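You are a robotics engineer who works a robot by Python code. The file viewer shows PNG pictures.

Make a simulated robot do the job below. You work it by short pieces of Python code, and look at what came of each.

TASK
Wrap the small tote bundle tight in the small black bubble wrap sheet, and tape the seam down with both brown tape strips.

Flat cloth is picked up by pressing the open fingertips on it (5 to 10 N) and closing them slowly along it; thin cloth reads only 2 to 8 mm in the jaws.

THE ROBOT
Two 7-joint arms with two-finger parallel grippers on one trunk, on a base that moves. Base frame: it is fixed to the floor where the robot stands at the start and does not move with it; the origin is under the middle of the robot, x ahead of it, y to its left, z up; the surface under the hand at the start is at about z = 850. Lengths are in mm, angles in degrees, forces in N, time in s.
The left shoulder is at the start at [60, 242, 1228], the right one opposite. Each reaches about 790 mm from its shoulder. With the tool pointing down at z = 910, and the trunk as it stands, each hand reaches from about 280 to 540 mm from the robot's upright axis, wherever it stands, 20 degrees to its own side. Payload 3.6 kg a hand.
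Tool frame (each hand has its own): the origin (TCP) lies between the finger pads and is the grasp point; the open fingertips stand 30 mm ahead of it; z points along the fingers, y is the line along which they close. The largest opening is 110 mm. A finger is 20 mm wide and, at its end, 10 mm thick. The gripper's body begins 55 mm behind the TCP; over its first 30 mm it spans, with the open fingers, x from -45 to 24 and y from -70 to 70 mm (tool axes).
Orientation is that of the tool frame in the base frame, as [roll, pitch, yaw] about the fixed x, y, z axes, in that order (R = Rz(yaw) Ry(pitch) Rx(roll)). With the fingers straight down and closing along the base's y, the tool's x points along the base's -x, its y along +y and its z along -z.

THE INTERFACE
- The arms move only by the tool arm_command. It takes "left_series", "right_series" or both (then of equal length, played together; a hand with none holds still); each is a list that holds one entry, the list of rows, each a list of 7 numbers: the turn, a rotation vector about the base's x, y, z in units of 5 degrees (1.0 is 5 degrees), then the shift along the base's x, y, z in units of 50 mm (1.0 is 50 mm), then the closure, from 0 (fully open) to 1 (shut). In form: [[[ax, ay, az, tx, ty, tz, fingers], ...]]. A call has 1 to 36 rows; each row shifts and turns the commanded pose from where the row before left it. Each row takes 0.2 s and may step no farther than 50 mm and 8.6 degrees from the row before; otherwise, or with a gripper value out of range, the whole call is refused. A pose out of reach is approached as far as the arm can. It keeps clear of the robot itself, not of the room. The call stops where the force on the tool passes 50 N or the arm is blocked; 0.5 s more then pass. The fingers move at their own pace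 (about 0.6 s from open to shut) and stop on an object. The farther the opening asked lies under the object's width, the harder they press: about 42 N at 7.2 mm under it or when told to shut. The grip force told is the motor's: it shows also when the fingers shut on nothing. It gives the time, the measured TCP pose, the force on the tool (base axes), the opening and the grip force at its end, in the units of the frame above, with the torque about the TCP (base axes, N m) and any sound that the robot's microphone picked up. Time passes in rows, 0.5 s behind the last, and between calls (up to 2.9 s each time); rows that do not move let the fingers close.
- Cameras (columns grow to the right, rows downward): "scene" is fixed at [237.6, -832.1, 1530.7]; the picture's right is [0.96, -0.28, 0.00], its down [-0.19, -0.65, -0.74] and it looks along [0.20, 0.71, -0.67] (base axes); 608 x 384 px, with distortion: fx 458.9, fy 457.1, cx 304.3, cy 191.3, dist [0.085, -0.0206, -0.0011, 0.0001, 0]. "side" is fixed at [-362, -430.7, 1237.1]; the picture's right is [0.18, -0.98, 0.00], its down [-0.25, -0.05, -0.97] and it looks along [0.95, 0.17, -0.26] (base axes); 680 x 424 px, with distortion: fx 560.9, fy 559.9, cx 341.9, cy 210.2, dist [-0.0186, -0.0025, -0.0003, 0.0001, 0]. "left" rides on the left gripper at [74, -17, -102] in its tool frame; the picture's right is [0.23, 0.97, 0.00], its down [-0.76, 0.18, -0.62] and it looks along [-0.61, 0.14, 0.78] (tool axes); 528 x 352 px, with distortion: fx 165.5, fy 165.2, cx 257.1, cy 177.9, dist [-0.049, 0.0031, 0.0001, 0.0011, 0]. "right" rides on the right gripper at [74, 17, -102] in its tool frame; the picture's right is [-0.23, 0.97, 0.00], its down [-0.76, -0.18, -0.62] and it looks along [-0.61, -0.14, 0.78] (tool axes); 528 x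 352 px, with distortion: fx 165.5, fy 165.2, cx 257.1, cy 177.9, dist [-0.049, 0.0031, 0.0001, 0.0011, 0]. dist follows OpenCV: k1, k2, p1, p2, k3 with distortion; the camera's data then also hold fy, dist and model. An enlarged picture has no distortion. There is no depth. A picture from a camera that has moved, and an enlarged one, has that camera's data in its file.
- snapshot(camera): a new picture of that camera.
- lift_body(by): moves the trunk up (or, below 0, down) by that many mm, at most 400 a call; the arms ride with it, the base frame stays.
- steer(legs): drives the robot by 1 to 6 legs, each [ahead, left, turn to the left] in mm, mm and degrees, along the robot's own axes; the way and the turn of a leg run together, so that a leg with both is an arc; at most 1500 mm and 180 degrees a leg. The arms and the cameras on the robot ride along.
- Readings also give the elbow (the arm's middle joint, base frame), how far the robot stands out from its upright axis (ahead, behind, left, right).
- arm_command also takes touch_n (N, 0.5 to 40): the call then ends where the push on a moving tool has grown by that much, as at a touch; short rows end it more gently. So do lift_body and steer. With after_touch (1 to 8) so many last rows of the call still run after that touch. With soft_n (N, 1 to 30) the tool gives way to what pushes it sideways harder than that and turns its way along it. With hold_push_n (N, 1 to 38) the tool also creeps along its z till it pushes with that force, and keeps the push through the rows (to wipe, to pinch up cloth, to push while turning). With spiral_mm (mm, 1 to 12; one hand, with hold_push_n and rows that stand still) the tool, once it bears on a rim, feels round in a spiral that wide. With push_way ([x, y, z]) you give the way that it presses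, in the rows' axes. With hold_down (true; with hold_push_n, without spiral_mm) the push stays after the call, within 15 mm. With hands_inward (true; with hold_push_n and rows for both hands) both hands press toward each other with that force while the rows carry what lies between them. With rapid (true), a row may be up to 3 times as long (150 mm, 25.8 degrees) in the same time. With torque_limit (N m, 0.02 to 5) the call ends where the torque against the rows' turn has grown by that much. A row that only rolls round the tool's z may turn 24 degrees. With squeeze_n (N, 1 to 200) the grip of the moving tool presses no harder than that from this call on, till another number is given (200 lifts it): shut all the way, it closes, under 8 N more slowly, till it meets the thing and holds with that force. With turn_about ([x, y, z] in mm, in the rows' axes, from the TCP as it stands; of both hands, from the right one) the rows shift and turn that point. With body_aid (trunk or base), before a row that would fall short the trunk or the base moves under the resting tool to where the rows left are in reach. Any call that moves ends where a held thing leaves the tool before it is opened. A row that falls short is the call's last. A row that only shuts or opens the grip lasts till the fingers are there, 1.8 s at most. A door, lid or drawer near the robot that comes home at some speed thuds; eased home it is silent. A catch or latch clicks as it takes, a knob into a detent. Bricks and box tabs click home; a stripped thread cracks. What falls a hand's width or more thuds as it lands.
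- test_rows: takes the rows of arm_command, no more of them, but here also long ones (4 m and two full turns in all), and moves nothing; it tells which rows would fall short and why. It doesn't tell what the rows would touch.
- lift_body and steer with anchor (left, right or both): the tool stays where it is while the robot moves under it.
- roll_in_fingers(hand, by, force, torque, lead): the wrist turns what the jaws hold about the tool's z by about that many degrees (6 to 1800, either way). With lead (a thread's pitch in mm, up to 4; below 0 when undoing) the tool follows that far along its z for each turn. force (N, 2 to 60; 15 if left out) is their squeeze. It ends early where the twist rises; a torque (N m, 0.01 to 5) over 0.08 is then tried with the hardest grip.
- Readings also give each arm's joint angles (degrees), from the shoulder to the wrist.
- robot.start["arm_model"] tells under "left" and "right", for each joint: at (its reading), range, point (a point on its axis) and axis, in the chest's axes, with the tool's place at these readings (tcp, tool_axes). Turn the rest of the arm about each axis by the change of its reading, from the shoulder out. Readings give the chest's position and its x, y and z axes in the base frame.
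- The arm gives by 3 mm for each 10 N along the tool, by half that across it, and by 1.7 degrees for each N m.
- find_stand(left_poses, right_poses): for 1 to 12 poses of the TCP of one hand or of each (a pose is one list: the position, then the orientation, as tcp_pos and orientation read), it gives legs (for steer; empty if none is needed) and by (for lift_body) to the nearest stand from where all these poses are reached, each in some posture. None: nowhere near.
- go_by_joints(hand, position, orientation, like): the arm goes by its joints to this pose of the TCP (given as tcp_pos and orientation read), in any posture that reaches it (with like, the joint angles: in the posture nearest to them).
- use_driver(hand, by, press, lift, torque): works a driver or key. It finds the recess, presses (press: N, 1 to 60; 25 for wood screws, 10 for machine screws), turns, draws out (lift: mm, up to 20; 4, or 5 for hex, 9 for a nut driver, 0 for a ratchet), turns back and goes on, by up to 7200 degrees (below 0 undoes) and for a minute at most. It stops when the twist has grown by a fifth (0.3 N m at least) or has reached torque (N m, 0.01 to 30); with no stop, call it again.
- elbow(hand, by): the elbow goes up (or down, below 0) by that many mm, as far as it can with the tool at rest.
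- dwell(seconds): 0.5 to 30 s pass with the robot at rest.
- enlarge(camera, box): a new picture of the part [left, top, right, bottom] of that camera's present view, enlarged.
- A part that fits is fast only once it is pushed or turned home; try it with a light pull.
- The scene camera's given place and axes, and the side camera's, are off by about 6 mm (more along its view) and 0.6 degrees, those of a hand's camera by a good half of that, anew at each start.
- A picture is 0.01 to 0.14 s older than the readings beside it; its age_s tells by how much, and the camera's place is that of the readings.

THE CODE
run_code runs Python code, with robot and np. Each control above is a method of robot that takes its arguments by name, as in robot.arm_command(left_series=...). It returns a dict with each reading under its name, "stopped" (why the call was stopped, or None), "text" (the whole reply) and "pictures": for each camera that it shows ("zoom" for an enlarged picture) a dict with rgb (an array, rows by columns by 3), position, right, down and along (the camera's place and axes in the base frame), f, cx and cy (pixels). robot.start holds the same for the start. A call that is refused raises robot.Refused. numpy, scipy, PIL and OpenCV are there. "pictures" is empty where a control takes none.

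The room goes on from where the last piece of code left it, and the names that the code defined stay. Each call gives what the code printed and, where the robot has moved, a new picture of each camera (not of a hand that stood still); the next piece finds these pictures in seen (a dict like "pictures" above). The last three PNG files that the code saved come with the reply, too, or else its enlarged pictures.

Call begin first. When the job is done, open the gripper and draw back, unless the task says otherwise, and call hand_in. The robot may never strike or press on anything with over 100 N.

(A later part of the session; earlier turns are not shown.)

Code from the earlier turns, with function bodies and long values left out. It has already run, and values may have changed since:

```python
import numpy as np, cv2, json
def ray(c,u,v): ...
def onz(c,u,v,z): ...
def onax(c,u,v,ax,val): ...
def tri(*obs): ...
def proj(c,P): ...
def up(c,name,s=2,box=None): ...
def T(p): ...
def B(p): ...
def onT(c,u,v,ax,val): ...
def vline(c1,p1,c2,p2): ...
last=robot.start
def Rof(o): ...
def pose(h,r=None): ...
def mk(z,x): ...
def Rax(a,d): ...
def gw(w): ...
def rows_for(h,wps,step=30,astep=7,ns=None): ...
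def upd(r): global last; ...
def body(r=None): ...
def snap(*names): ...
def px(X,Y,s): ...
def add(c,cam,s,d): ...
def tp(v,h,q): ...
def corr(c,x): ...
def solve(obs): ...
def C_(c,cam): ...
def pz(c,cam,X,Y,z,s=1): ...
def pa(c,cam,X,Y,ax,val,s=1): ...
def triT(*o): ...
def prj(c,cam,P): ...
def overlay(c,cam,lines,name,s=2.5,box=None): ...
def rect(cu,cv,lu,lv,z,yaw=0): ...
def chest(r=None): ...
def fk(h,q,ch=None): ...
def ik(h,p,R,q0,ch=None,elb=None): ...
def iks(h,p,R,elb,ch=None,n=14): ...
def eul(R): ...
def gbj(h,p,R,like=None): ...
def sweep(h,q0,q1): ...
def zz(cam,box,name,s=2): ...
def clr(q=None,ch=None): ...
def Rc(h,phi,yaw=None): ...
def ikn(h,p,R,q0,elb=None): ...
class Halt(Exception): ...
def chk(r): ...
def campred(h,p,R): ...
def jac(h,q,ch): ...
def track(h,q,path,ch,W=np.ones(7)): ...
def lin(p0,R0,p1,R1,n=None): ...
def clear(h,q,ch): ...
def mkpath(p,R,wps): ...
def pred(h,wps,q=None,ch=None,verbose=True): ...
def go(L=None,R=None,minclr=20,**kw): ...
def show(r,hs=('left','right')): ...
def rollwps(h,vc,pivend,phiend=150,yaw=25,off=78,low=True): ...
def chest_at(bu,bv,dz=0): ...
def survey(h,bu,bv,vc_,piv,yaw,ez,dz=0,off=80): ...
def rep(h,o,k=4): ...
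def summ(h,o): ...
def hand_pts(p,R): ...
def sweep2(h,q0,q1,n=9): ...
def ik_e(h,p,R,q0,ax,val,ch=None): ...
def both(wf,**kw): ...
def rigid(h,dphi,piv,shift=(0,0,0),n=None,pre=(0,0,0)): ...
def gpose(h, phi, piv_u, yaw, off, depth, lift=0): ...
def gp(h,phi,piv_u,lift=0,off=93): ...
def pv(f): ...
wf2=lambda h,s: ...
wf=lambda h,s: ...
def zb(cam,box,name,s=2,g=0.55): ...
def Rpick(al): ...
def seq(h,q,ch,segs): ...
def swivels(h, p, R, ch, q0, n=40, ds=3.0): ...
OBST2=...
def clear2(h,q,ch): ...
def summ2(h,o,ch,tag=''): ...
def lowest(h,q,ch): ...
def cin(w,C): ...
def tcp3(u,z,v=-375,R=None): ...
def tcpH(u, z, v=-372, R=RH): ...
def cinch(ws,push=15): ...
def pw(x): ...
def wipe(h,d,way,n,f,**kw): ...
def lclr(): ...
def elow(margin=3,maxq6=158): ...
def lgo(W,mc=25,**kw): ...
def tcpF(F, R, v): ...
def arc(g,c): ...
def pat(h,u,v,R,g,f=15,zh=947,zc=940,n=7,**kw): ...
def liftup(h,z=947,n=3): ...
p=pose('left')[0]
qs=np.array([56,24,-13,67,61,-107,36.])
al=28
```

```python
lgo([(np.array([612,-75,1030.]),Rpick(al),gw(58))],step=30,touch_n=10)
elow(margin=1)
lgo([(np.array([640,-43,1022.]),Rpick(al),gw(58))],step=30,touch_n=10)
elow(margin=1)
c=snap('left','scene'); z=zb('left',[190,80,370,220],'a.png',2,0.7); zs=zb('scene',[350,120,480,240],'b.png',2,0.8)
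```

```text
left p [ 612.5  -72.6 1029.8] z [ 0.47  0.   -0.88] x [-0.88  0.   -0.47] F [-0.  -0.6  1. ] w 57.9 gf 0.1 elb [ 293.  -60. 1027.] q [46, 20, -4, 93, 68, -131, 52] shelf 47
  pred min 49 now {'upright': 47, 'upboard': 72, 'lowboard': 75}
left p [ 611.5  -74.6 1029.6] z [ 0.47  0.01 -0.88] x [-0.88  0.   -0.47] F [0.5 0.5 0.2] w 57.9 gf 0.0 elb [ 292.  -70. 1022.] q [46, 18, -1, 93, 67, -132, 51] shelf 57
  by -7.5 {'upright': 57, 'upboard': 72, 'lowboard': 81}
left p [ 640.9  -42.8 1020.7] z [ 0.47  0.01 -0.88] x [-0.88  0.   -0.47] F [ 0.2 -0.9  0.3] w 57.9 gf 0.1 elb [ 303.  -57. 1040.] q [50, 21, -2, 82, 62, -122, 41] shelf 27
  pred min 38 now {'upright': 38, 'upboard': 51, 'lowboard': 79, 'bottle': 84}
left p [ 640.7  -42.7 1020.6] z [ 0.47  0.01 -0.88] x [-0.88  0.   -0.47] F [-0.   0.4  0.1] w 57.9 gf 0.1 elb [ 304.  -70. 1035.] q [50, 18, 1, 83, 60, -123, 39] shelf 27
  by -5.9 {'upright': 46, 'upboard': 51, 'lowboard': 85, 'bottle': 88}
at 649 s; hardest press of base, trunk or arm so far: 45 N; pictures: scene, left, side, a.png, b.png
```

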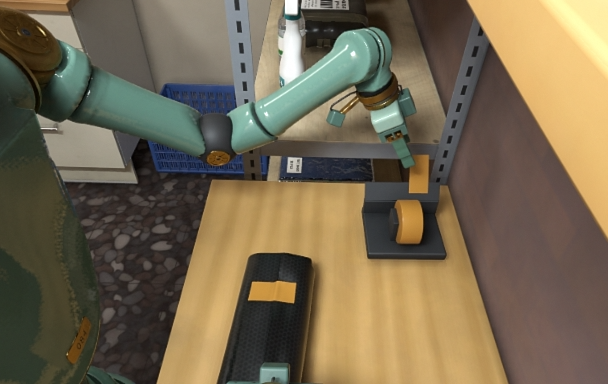

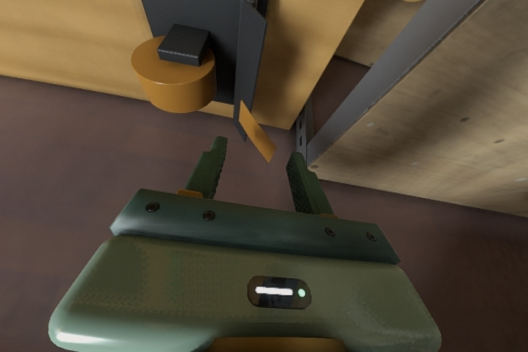

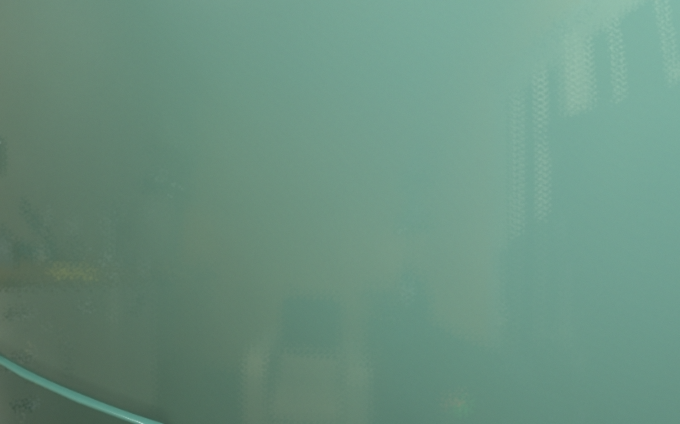

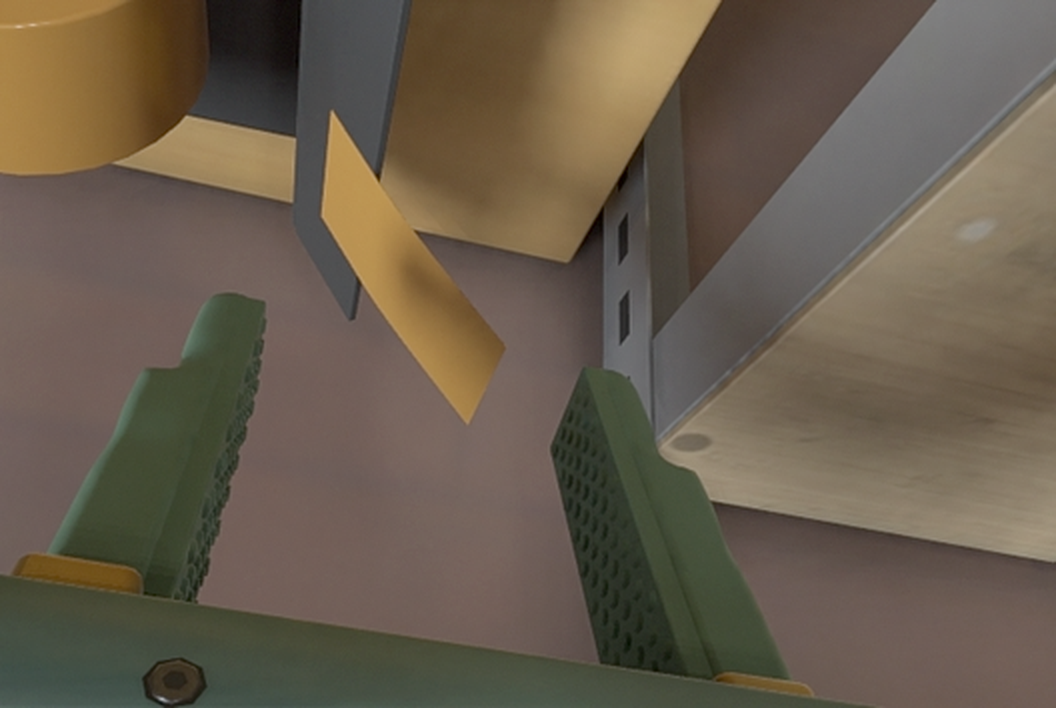

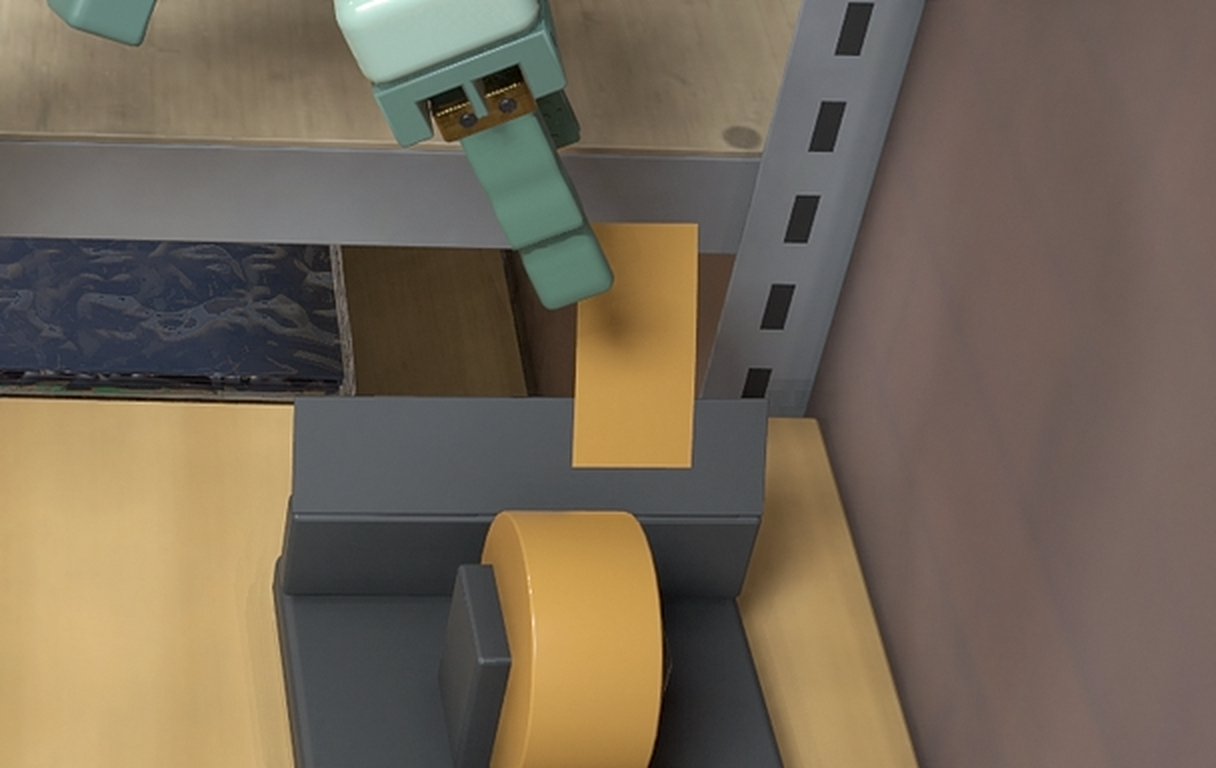

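```python
for nm,a,b in [('top far',(469,423),(698,224)),('bot near',(332,110),(573,466)),('bot far',(322,216),(691,467)),('top near',(504,348),(580,223))]:
    print(nm,triT((z,'left',*a,2),(zs,'scene',*b,2)))
lgo([(np.array([660,-42,1006.]),Rpick(al),gw(58))],step=15,touch_n=6)
elow(margin=1)
lgo([(np.array([673,-42,991.]),Rpick(al),gw(58))],step=10,touch_n=6)
c=snap('left','scene'); z=zb('left',[190,80,370,220],'a.png',2,0.7); zs=zb('scene',[350,120,480,240],'b.png',2,0.8)
```

```text
top far (array([698.5, -21.4, 975.2]), [1.2, 1.2])
bot near (array([663.6, -68.8, 918.4]), [1.2, 1.2])
bot far (array([699.5, -67.7, 918.4]), [1.1, 1.1])
top near (array([662.6, -23.4, 975.9]), [1.3, 1.3])
left p [ 659.6  -41.2 1006. ] z [ 0.47 -0.   -0.88] x [-0.88 -0.   -0.47] F [0.4 1.1 1.7] w 57.9 gf 0.1 elb [ 312.  -67. 1046.] q [52, 18, -1, 76, 56, -115, 35] shelf 24
  pred min 46 now {'upright': 46, 'upboard': 59, 'lowboard': 88, 'bottle': 87}
left p [ 659.4  -41.2 1006.1] z [ 0.48 -0.   -0.88] x [-0.88 -0.   -0.48] F [ 0.2 -0.2 -0.2] w 57.9 gf 0.0 elb [ 312.  -70. 1044.] q [52, 18, -1, 76, 56, -115, 35] shelf 25
  by -3.5 {'upright': 46, 'upboard': 60, 'lowboard': 88, 'bottle': 87}
left p [672.7 -42.6 991.8] z [ 0.47 -0.   -0.88] x [-0.88 -0.   -0.47] F [-0.2 -0.3 -0.5] w 57.9 gf 0.2 elb [ 317.  -70. 1052.] q [54, 18, -3, 70, 54, -109, 32] shelf 25
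  pred min 47 now {'upright': 47, 'upboard': 70, 'lowboard': 92, 'back': 97, 'bottle': 90}
at 652 s; hardest press of base, trunk or arm so far: 45 N; pictures: scene, left, side, a.png, b.png
```

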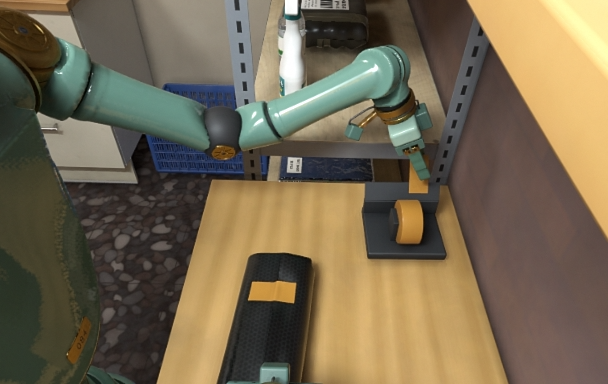

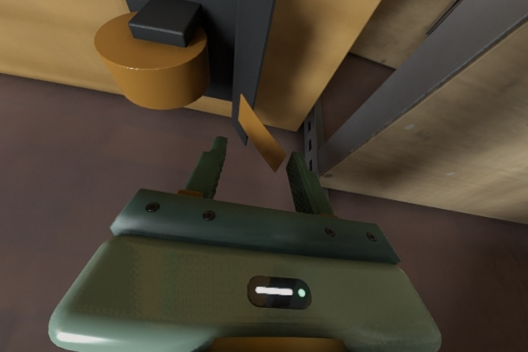

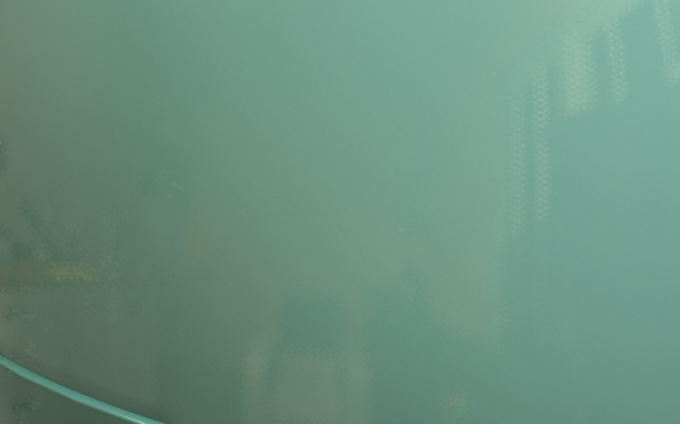

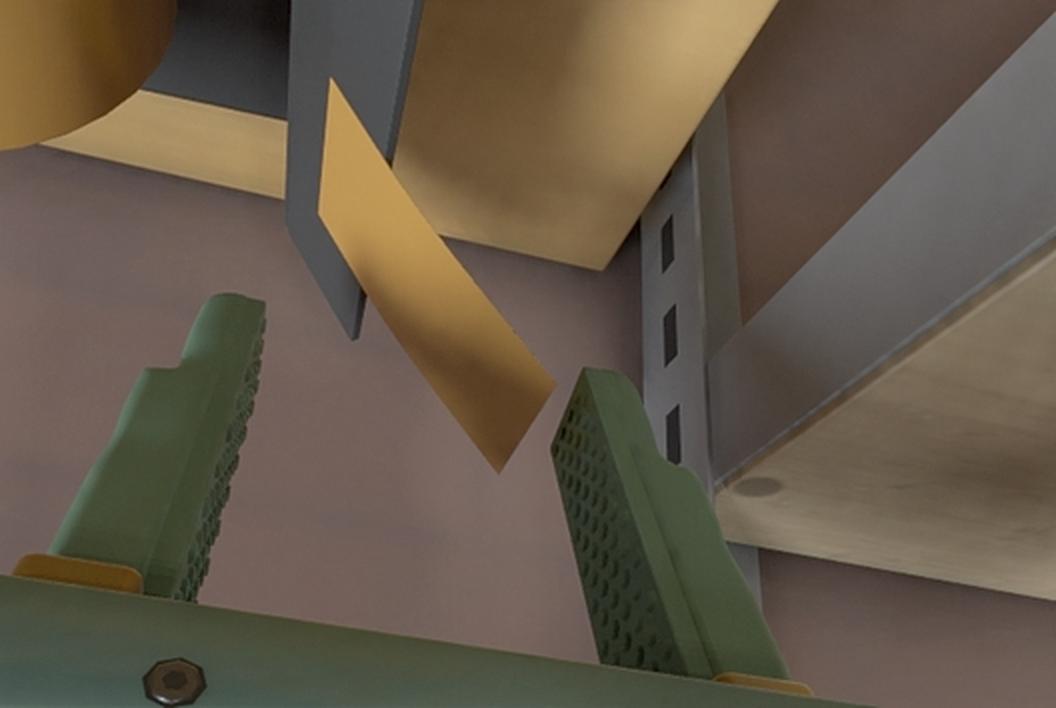

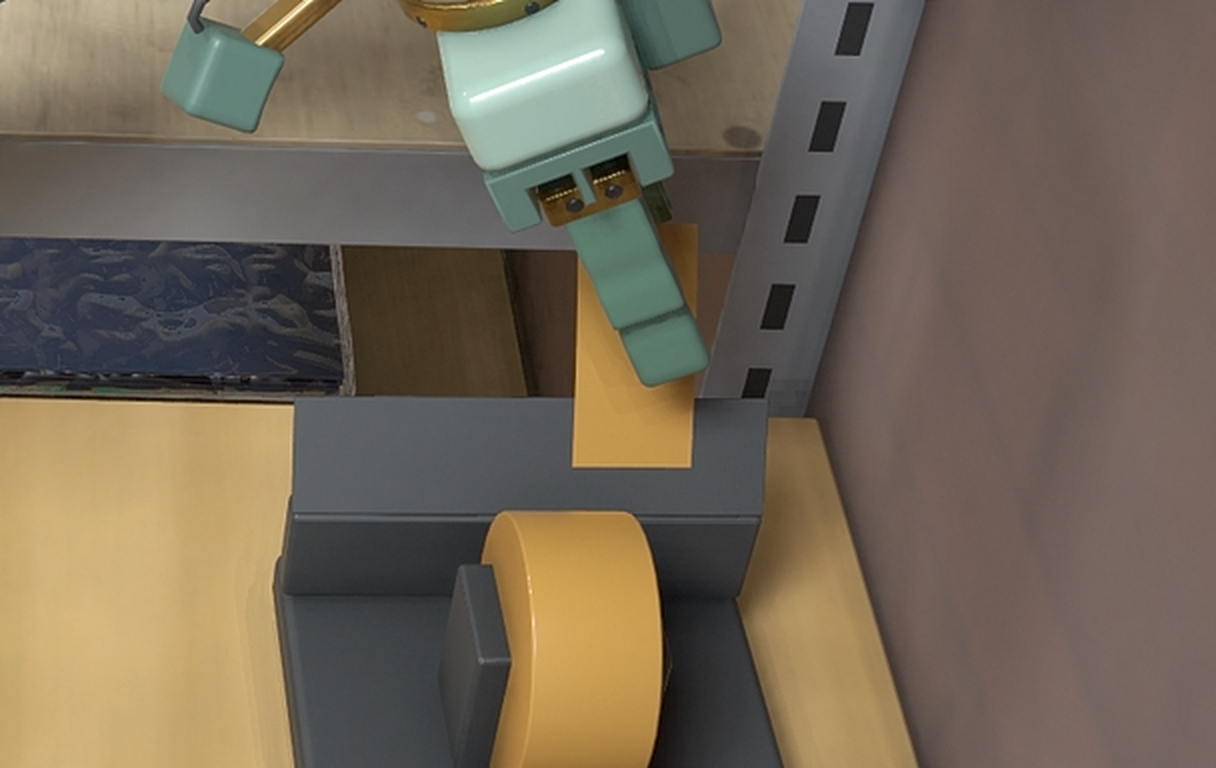

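```python
r=go(L=[(None,None,gw(30),4),(None,None,gw(6),5),(None,None,1.0,2),(None,None,None,2)],squeeze_n=20,minclr=5)
print(lclr())
c=snap('left','scene'); z=zb('left',[190,80,370,220],'a.png',2,0.7); zs=zb('scene',[350,120,480,240],'b.png',2,0.8)
```

```text
left p [672.4 -42.6 992.3] z [ 0.47 -0.   -0.88] x [-0.88 -0.   -0.47] F [-0.3 -1.1  1.1] w 1.4 gf 23.4 elb [ 317.  -70. 1052.] q [54, 18, -3, 70, 54, -109, 32] shelf 25
{'upright': 47, 'upboard': 70, 'lowboard': 93, 'back': 97, 'bottle': 90}
at 656 s; hardest press of base, trunk or arm so far: 45 N; pictures: scene, left, side, a.png, b.png
```

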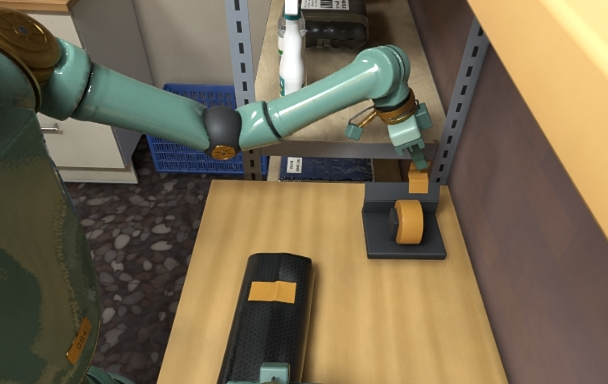

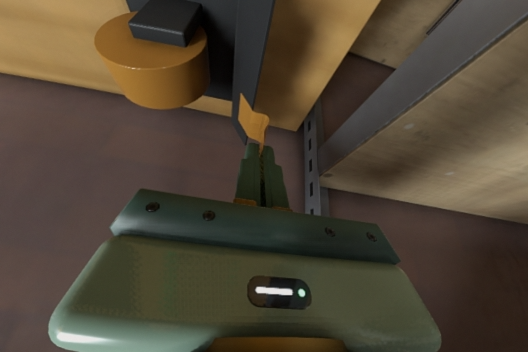

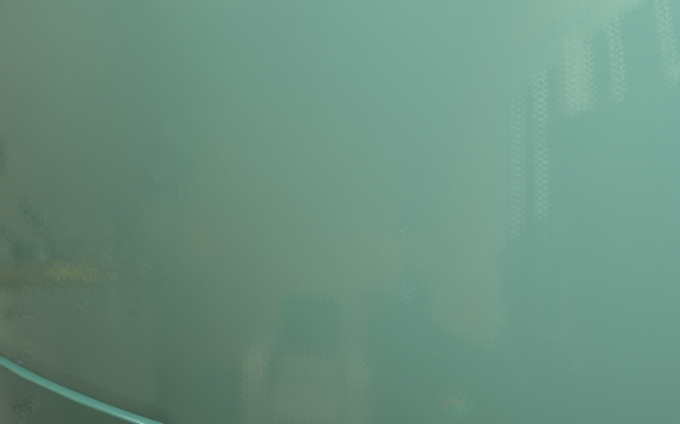

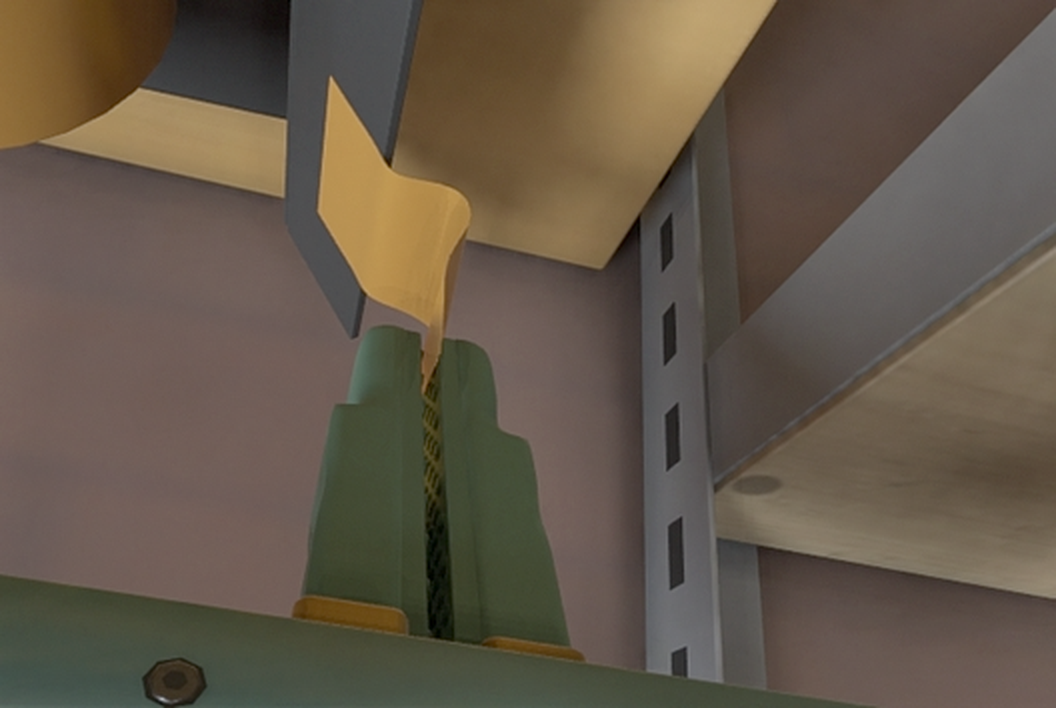

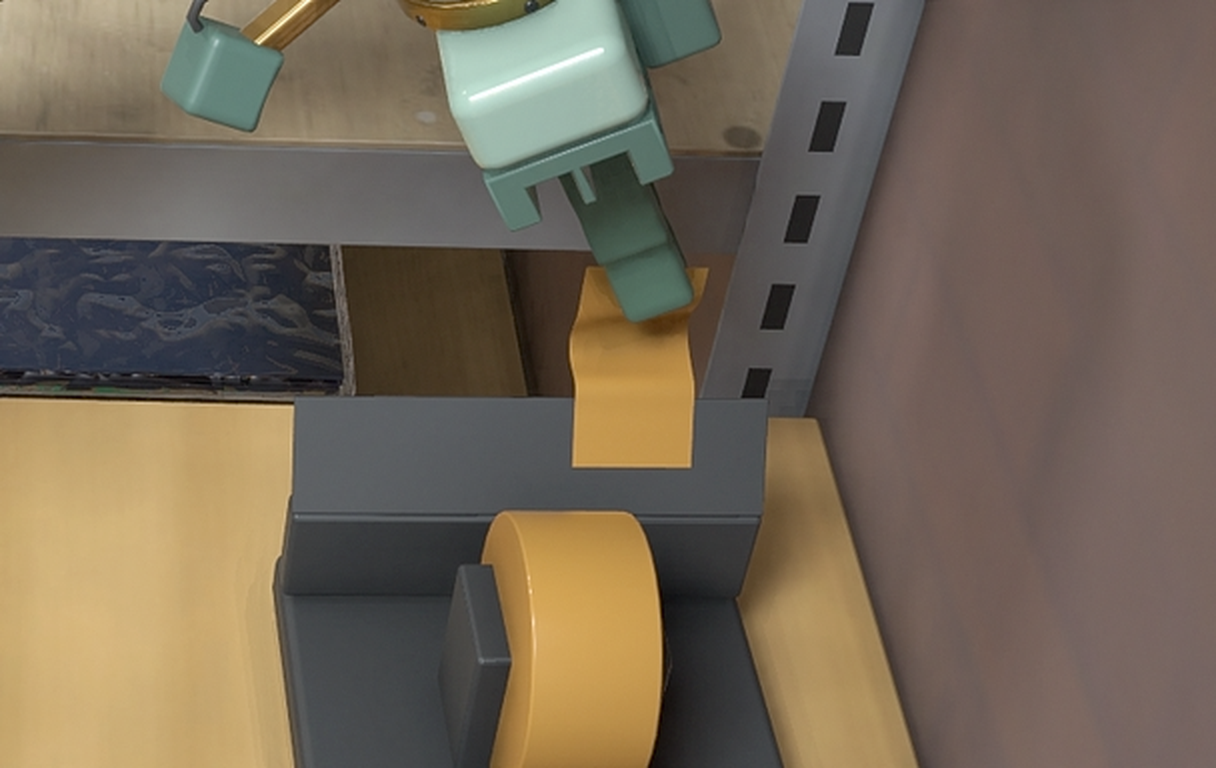

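```python
p=pose('left')[0]
r=lgo([(p+[0,-8,8],None,None,2),(p+[0,-26,12],None,None,4),(p+[0,-34,24],None,None,3)],step=5,touch_n=8)
c=snap('left','scene'); z=zb('left',[190,80,370,220],'a.png',2,0.7); zs=zb('scene',[350,120,480,240],'b.png',2,0.8)
```

```text
left p [ 672.2  -76.2 1015.5] z [ 0.46 -0.   -0.89] x [-0.89 -0.   -0.46] F [-0.3 -1.  -1.8] w 1.4 gf 23.1 elb [ 326.  -89. 1054.] q [55, 15, -4, 74, 54, -116, 38] shelf 59
  pred min 52 now {'upright': 69, 'upboard': 79}
at 659 s; hardest press of base, trunk or arm so far: 45 N; pictures: scene, left, side, a.png, b.png
```

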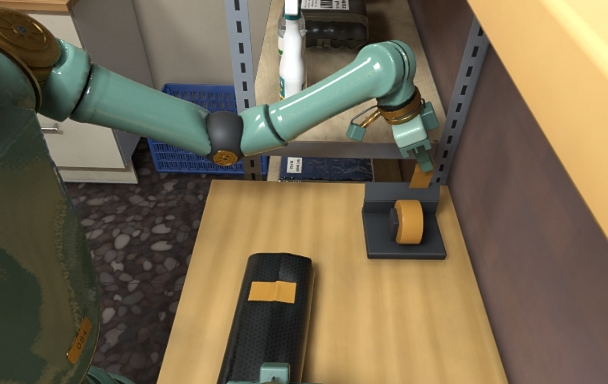

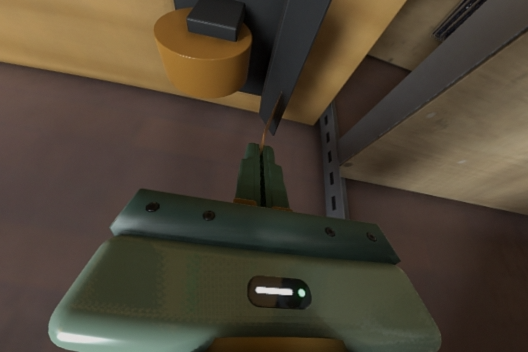

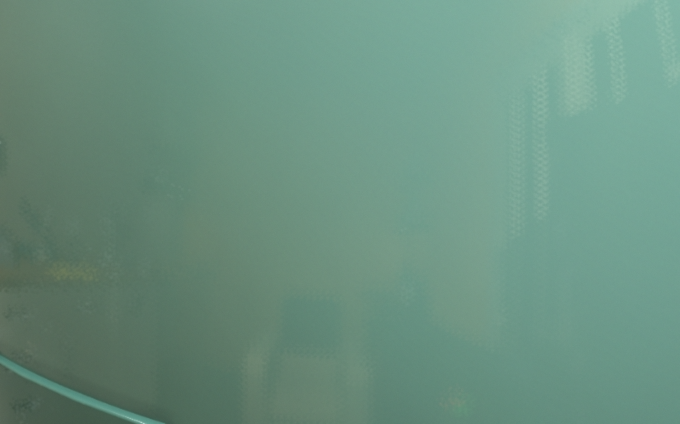

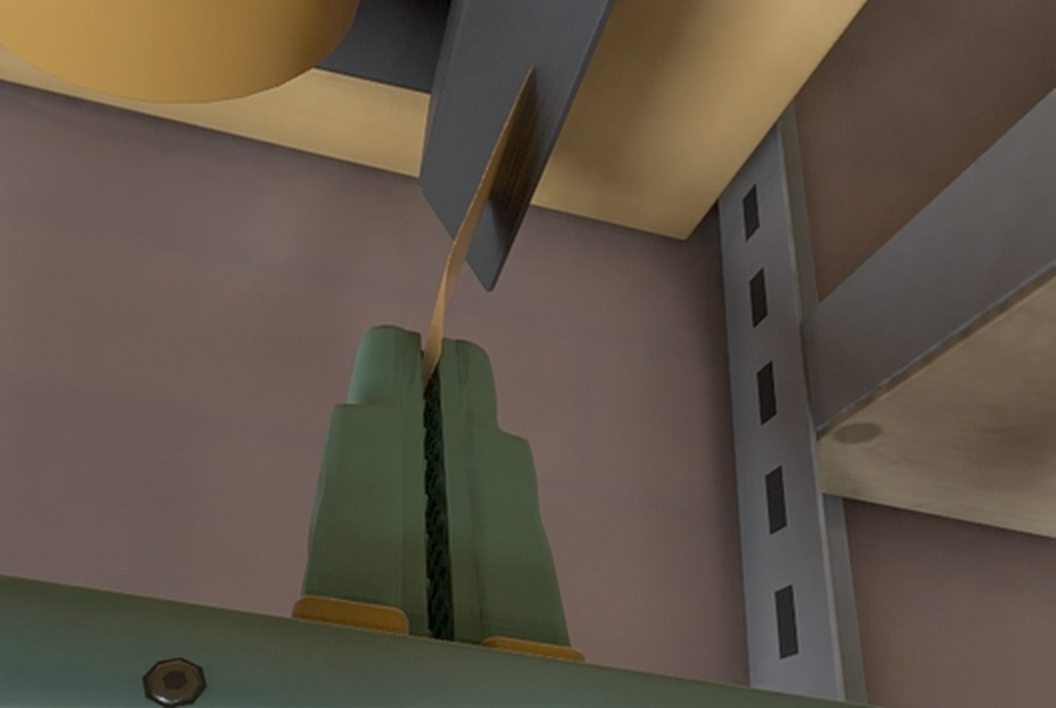

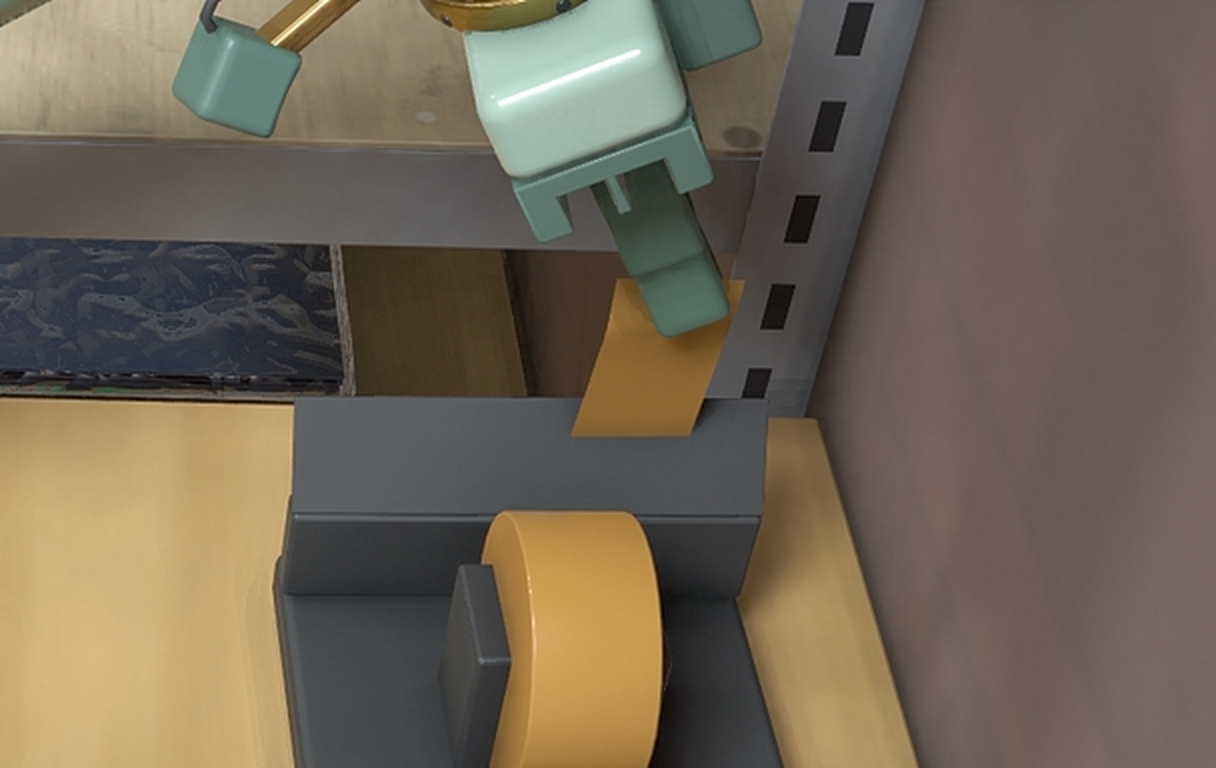

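```python
r=lgo([(np.array([670,-82,1045.]),None,None,4),(np.array([655,-95,1058.]),None,None,2)],step=10,touch_n=8)
c=snap('left','scene'); z=zb('left',[190,80,370,220],'a.png',2,0.7); zs=zb('scene',[350,100,480,220],'b.png',2,0.8)
```

```text
left p [ 655.4  -94.8 1058.6] z [ 0.47 -0.   -0.88] x [-0.88 -0.   -0.47] F [ 0.3 -0.7  0.3] w 1.4 gf 23.7 elb [ 330. -106. 1056.] q [56, 11, -1, 82, 59, -131, 46] shelf 78
  pred min 72 now {'upright': 87, 'upboard': 81}
at 665 s; hardest press of base, trunk or arm so far: 45 N; pictures: scene, left, side, a.png, b.png
```

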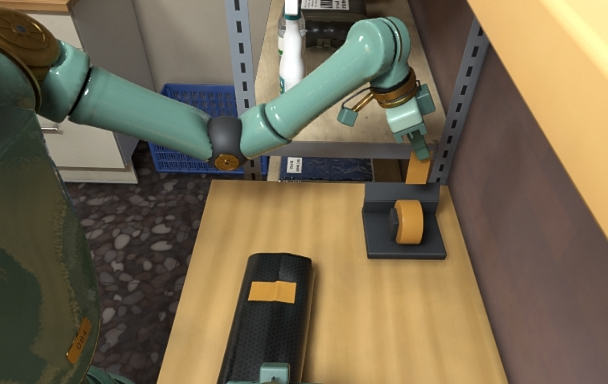

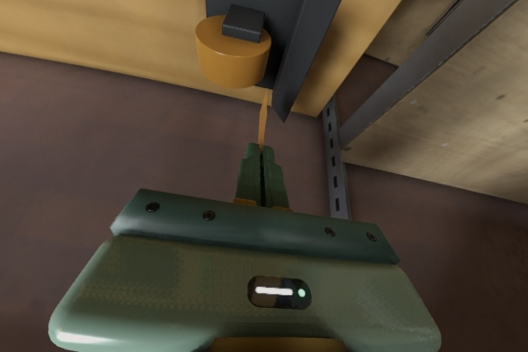

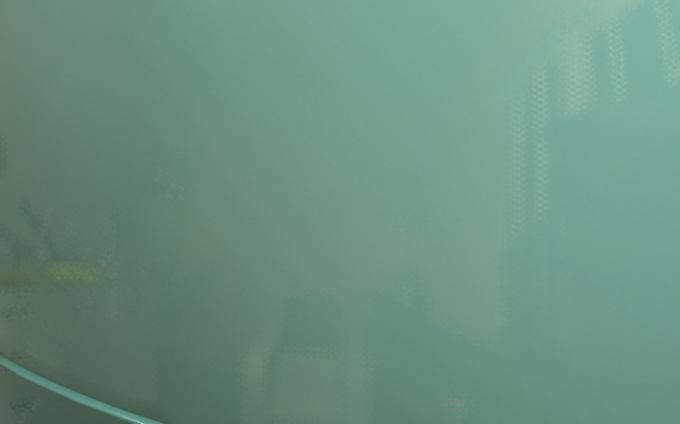

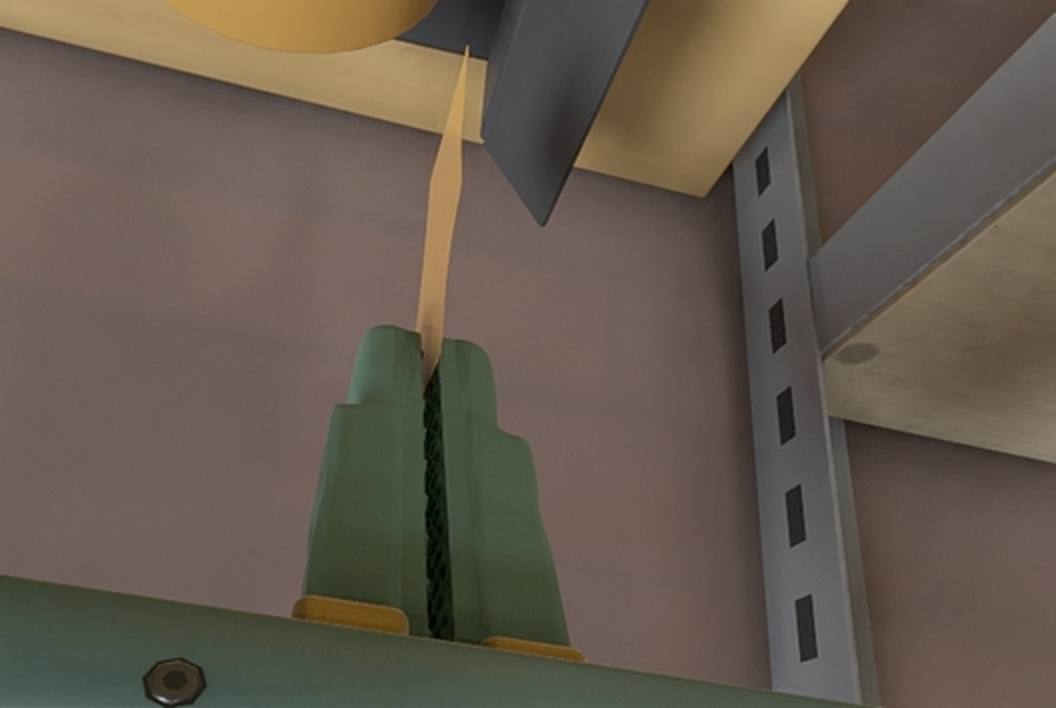

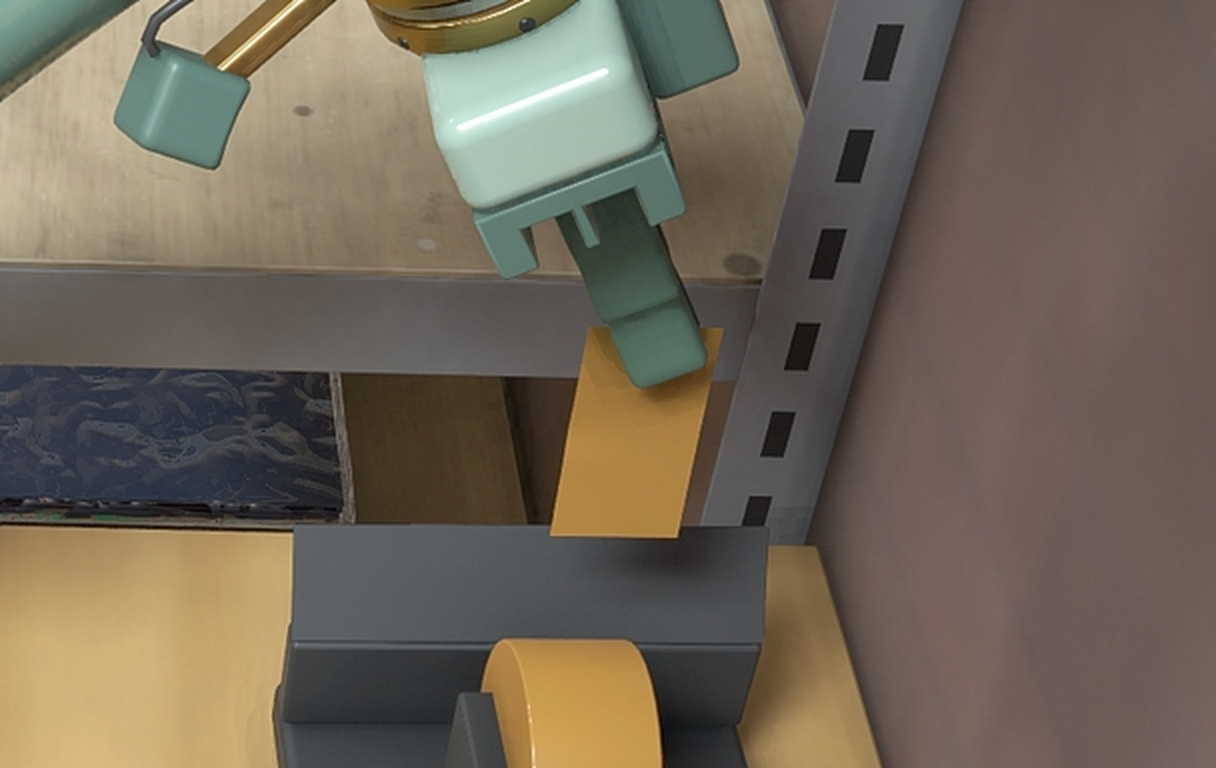

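```python
psi=-5
def RLay(phi): return Rax('z',psi)@Rc('left',phi,al)
e2=np.array([np.cos(np.radians(psi)),np.sin(np.radians(psi)),0])
print(np.round(Rax('z',-90)@Rpick(al),2)); print(np.round(Rc('left',90,al),2))
def layTCP(E3,g,cl,R):
    # E3: middle of the strip's free end; the lowest finger corner is 3 mm to the left of the strip's middle line
    F=E3+cl*(np.cos(np.radians(g))*e2+np.array([0,0,np.sin(np.radians(g))]))+3.0*np.array([-e2[1],e2[0],0])
    return F-R@np.array([10,0,30.])
E3=np.array([376,-409,904.5])
Wc=[(np.array([590,-150,1050.]),Rpick(al),None),(np.array([520,-240,1035.]),Rax('z',-45)@Rpick(al),None),(np.array([450,-330,1020.]),RLay(92),None)]
Wl=[(layTCP(E3,73,60.6,RLay(100))+[0,0,12],RLay(100),None)]+[(layTCP(E3,g,cl,RLay(ph)),RLay(ph),None) for g,cl,ph in [(73,59,100),(62,57.5,100),(48,56.5,100),(35,56.8,100),(23,57,95),(13,57.3,88)]]
for w in Wl: print(w[0])
for k in range(1,len(Wc+Wl)+1):
    o,m,_=pred('left',(Wc+Wl)[:k],verbose=False); summ2('left',o[-1:],chest())
go(L=Wc+Wl,test=True)
```

```text
[[-0.   1.   0. ]
 [ 0.9  0.  -0.5]
 [-0.5  0.  -0.9]]
[[ 0.   1.   0. ]
 [ 0.9  0.  -0.5]
 [-0.5  0.  -0.9]]
[ 399.8 -402.8 1005.2]
[ 399.3 -402.8  991.6]
[ 409.  -403.6  986. ]
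[ 419.8 -404.5  977.2]
[ 428.5 -405.3  967.8]
[ 431.7 -405.6  957.8]
[ 431.3 -405.5  948.6]
     marg [112.  24. 145.  42. 101.  14. 111.] err 0.0 {'upright': 139, 'upboard': 137, 'table': 110} end [  46.    1.    2.  102.   63. -150.   61.] [ 299. -159. 1010.]
     marg [105.  31. 139.  31.  58.   1. 117.] err 0.0 {'upright': 122, 'upboard': 166, 'table': 87} end [  39.    8.   -8.  113.  106. -163.   55.] [ 270. -129.  987.]
     marg [109.  34. 123.  35.  29.   0. 137.] err 0.0 {'upright': 109, 'upboard': 217, 'table': 99} end [  43.   11.  -24.  109.  135. -164.   35.] [ 282. -119.  999.]
     marg [107.  27. 114.  34.  33.   4. 128.] err 0.0 {'upright': 149, 'upboard': 237, 'table': 89} end [  41.    4.  -33.  110.  131. -160.   44.] [ 276. -159.  989.]
     marg [104.  26. 115.  35.  35.   3. 130.] err 0.0 {'upright': 158, 'upboard': 243, 'table': 80} end [  38.    3.  -32.  109.  129. -161.   42.] [ 265. -165.  980.]
     marg [104.  25. 117.  37.  36.   2. 132.] err 0.0 {'upright': 165, 'upboard': 246, 'table': 79} end [  38.    2.  -30.  107.  128. -162.   40.] [ 264. -172.  979.]
     marg [104.  23. 118.  40.  39.   2. 135.] err 0.0 {'upright': 173, 'upboard': 249, 'table': 78} end [  38.    0.  -29.  104.  125. -162.   37.] [ 262. -180.  978.]
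     marg [103.  21. 120.  43.  42.   1. 139.] err 0.0 {'upright': 183, 'upboard': 252, 'table': 77} end [  37.   -2.  -27.  101.  122. -163.   33.] [ 259. -189.  977.]
     marg [ 99.  18. 123.  41.  52.   1. 147.] err 0.0 {'upright': 206, 'upboard': 261, 'table': 67} end [  33.   -5.  -24.  103.  112. -163.   25.] [ 239. -207.  966.]
     marg [ 91.  10. 129.  36.  67.   1. 160.] err 0.0 {'upright': 251, 'upboard': 270, 'table': 66} end [  25.  -13.  -18.  108.   97. -163.   12.] [ 204. -244.  955.]
every row is in reach
at 665 s; hardest press of base, trunk or arm so far: 45 N; pictures: scene, side
```

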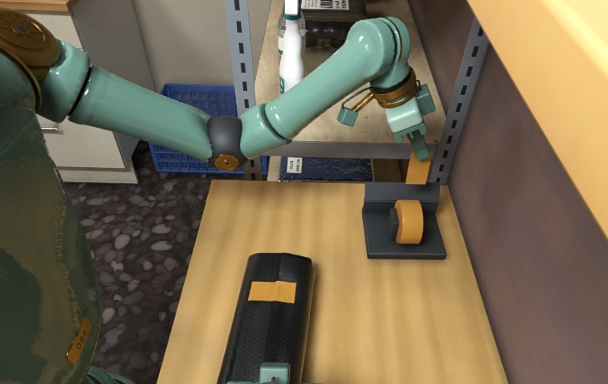

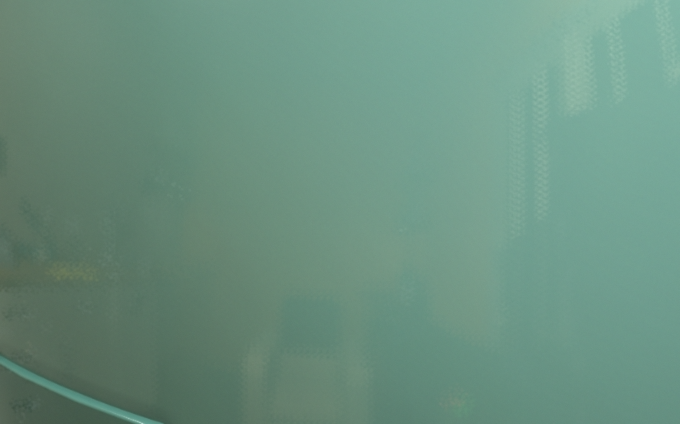

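```python
def worst(P,R,q0=np.array([40,20,-30,110,105,-140,20.])):
    S=swivels('left',np.array(P,float),R,chest(),q0,n=30); out=[]
    for t in (-150,-140,-132):
        cand=[s for s in S if s[1]>0]
        s=min(cand,key=lambda s:abs(s[5]-t)); out.append((round(s[5]),round(clear2('left',s,chest())['upright']),fk('left',s,chest())[2][3].round(0).tolist()))
    return out
for w in Wc+Wl: print(w[0].round(0),worst(w[0],w[1]))
for P,R in [([520,-240,1020],Rax('z',-45)@Rpick(al)),([450,-330,1015],RLay(85)),([400,-400,1008],RLay(90))]: print(P,worst(P,R))
```

```text
[ 590. -150. 1050.] [(-150, 131, [299.0, -148.0, 1010.0]), (-139, 49, [296.0, -61.0, 1034.0]), (-131, 18, [295.0, -26.0, 1056.0])]
[ 520. -240. 1035.] [(-150, 90, [272.0, -95.0, 996.0]), (-141, 65, [273.0, -68.0, 1007.0]), (-132, 42, [275.0, -42.0, 1022.0])]
[ 450. -330. 1020.] [(-151, 88, [287.0, -99.0, 1008.0]), (-140, 66, [292.0, -78.0, 1022.0]), (-131, 47, [298.0, -60.0, 1036.0])]
[ 400. -403. 1005.] [(-151, 134, [282.0, -146.0, 995.0]), (-140, 112, [293.0, -125.0, 1007.0]), (-131, 93, [302.0, -108.0, 1021.0])]
[ 399. -403.  992.] [(-150, 138, [274.0, -147.0, 988.0]), (-141, 119, [283.0, -130.0, 997.0]), (-132, 99, [293.0, -112.0, 1010.0])]
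[ 409. -404.  986.] [(-150, 143, [273.0, -152.0, 987.0]), (-141, 124, [283.0, -135.0, 996.0]), (-132, 104, [293.0, -117.0, 1009.0])]
[ 420. -405.  977.] [(-150, 151, [272.0, -160.0, 985.0]), (-139, 126, [284.0, -137.0, 997.0]), (-132, 111, [291.0, -123.0, 1006.0])]
[ 428. -405.  968.] [(-150, 158, [270.0, -167.0, 983.0]), (-141, 138, [279.0, -148.0, 992.0]), (-132, 116, [290.0, -129.0, 1004.0])]
[ 432. -406.  958.] [(-149, 174, [253.0, -178.0, 972.0]), (-140, 149, [264.0, -155.0, 979.0]), (-133, 130, [273.0, -139.0, 988.0])]
[ 431. -406.  949.] [(-142, 185, [232.0, -181.0, 959.0]), (-140, 177, [235.0, -174.0, 960.0]), (-131, 147, [249.0, -147.0, 970.0])]
[520, -240, 1020] [(-149, 105, [262.0, -108.0, 985.0]), (-140, 79, [264.0, -79.0, 995.0]), (-132, 54, [266.0, -51.0, 1010.0])]
[450, -330, 1015] [(-150, 104, [270.0, -110.0, 990.0]), (-139, 79, [276.0, -85.0, 1003.0]), (-133, 63, [281.0, -70.0, 1014.0])]
[400, -400, 1008] [(-151, 142, [267.0, -149.0, 982.0]), (-140, 116, [279.0, -125.0, 995.0]), (-133, 99, [287.0, -111.0, 1005.0])]
at 665 s; hardest press of base, trunk or arm so far: 45 N; pictures: none, as the robot has not moved
```

```python
lgo([(np.array([610,-180,1056.]),Rpick(al),None)],step=25,touch_n=10)
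elow()
lgo([(np.array([525,-260,1025.]),Rax('z',-45)@Rpick(al),None)],step=25,astep=7,touch_n=10)
elow()
lgo([(np.array([450,-340,1016.]),RLay(90),None)],step=25,astep=7,touch_n=10)
show(last,('right',))
c=snap('left','scene'); z=zb('left',[170,60,370,210],'a.png',2,0.7); zs=zb('scene',[200,220,360,384],'b.png',2,0.7)
```

```text
left p [ 610.1 -180.7 1056.7] z [ 0.47 -0.   -0.88] x [-0.88  0.   -0.47] F [-0.2 -0.2  0.5] w 1.4 gf 23.5 elb [ 317. -171. 1022.] q [50, -1, -2, 97, 58, -147, 60] table 124
  pred min 102 now {}
  by 2.6 {}
left p [ 525.5 -260.  1025.2] z [ 0.34 -0.33 -0.88] x [-0.62  0.63 -0.47] F [1.1 0.2 0.2] w 1.4 gf 23.4 elb [ 267. -140.  986.] q [38, 6, -10, 112, 96, -155, 48] table 85
  pred min 150 now {}
  by 1.5 {}
left p [ 449.  -339.4 1015.5] z [-0.05 -0.47 -0.88] x [ 0.08  0.88 -0.47] F [ 0.6  0.1 -0.8] w 1.4 gf 23.6 elb [ 290.  -89. 1013.] q [46, 18, -32, 110, 119, -140, 18] shelf 77
  pred min 117 now {'upright': 77, 'lowboard': 90}
right p [ 440.8 -469.1  934.9] z [-0.    0.56 -0.83] x [ 0.   -0.83 -0.56] F [ 1.6 -1.9 13.8] w 0.0 gf 30.4 elb [ 285. -818. 1060.] q [53, 37, -62, 110, 98, -82, -6] lamp 134
at 679 s; hardest press of base, trunk or arm so far: 45 N; pictures: scene, left, side, a.png, b.png
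```

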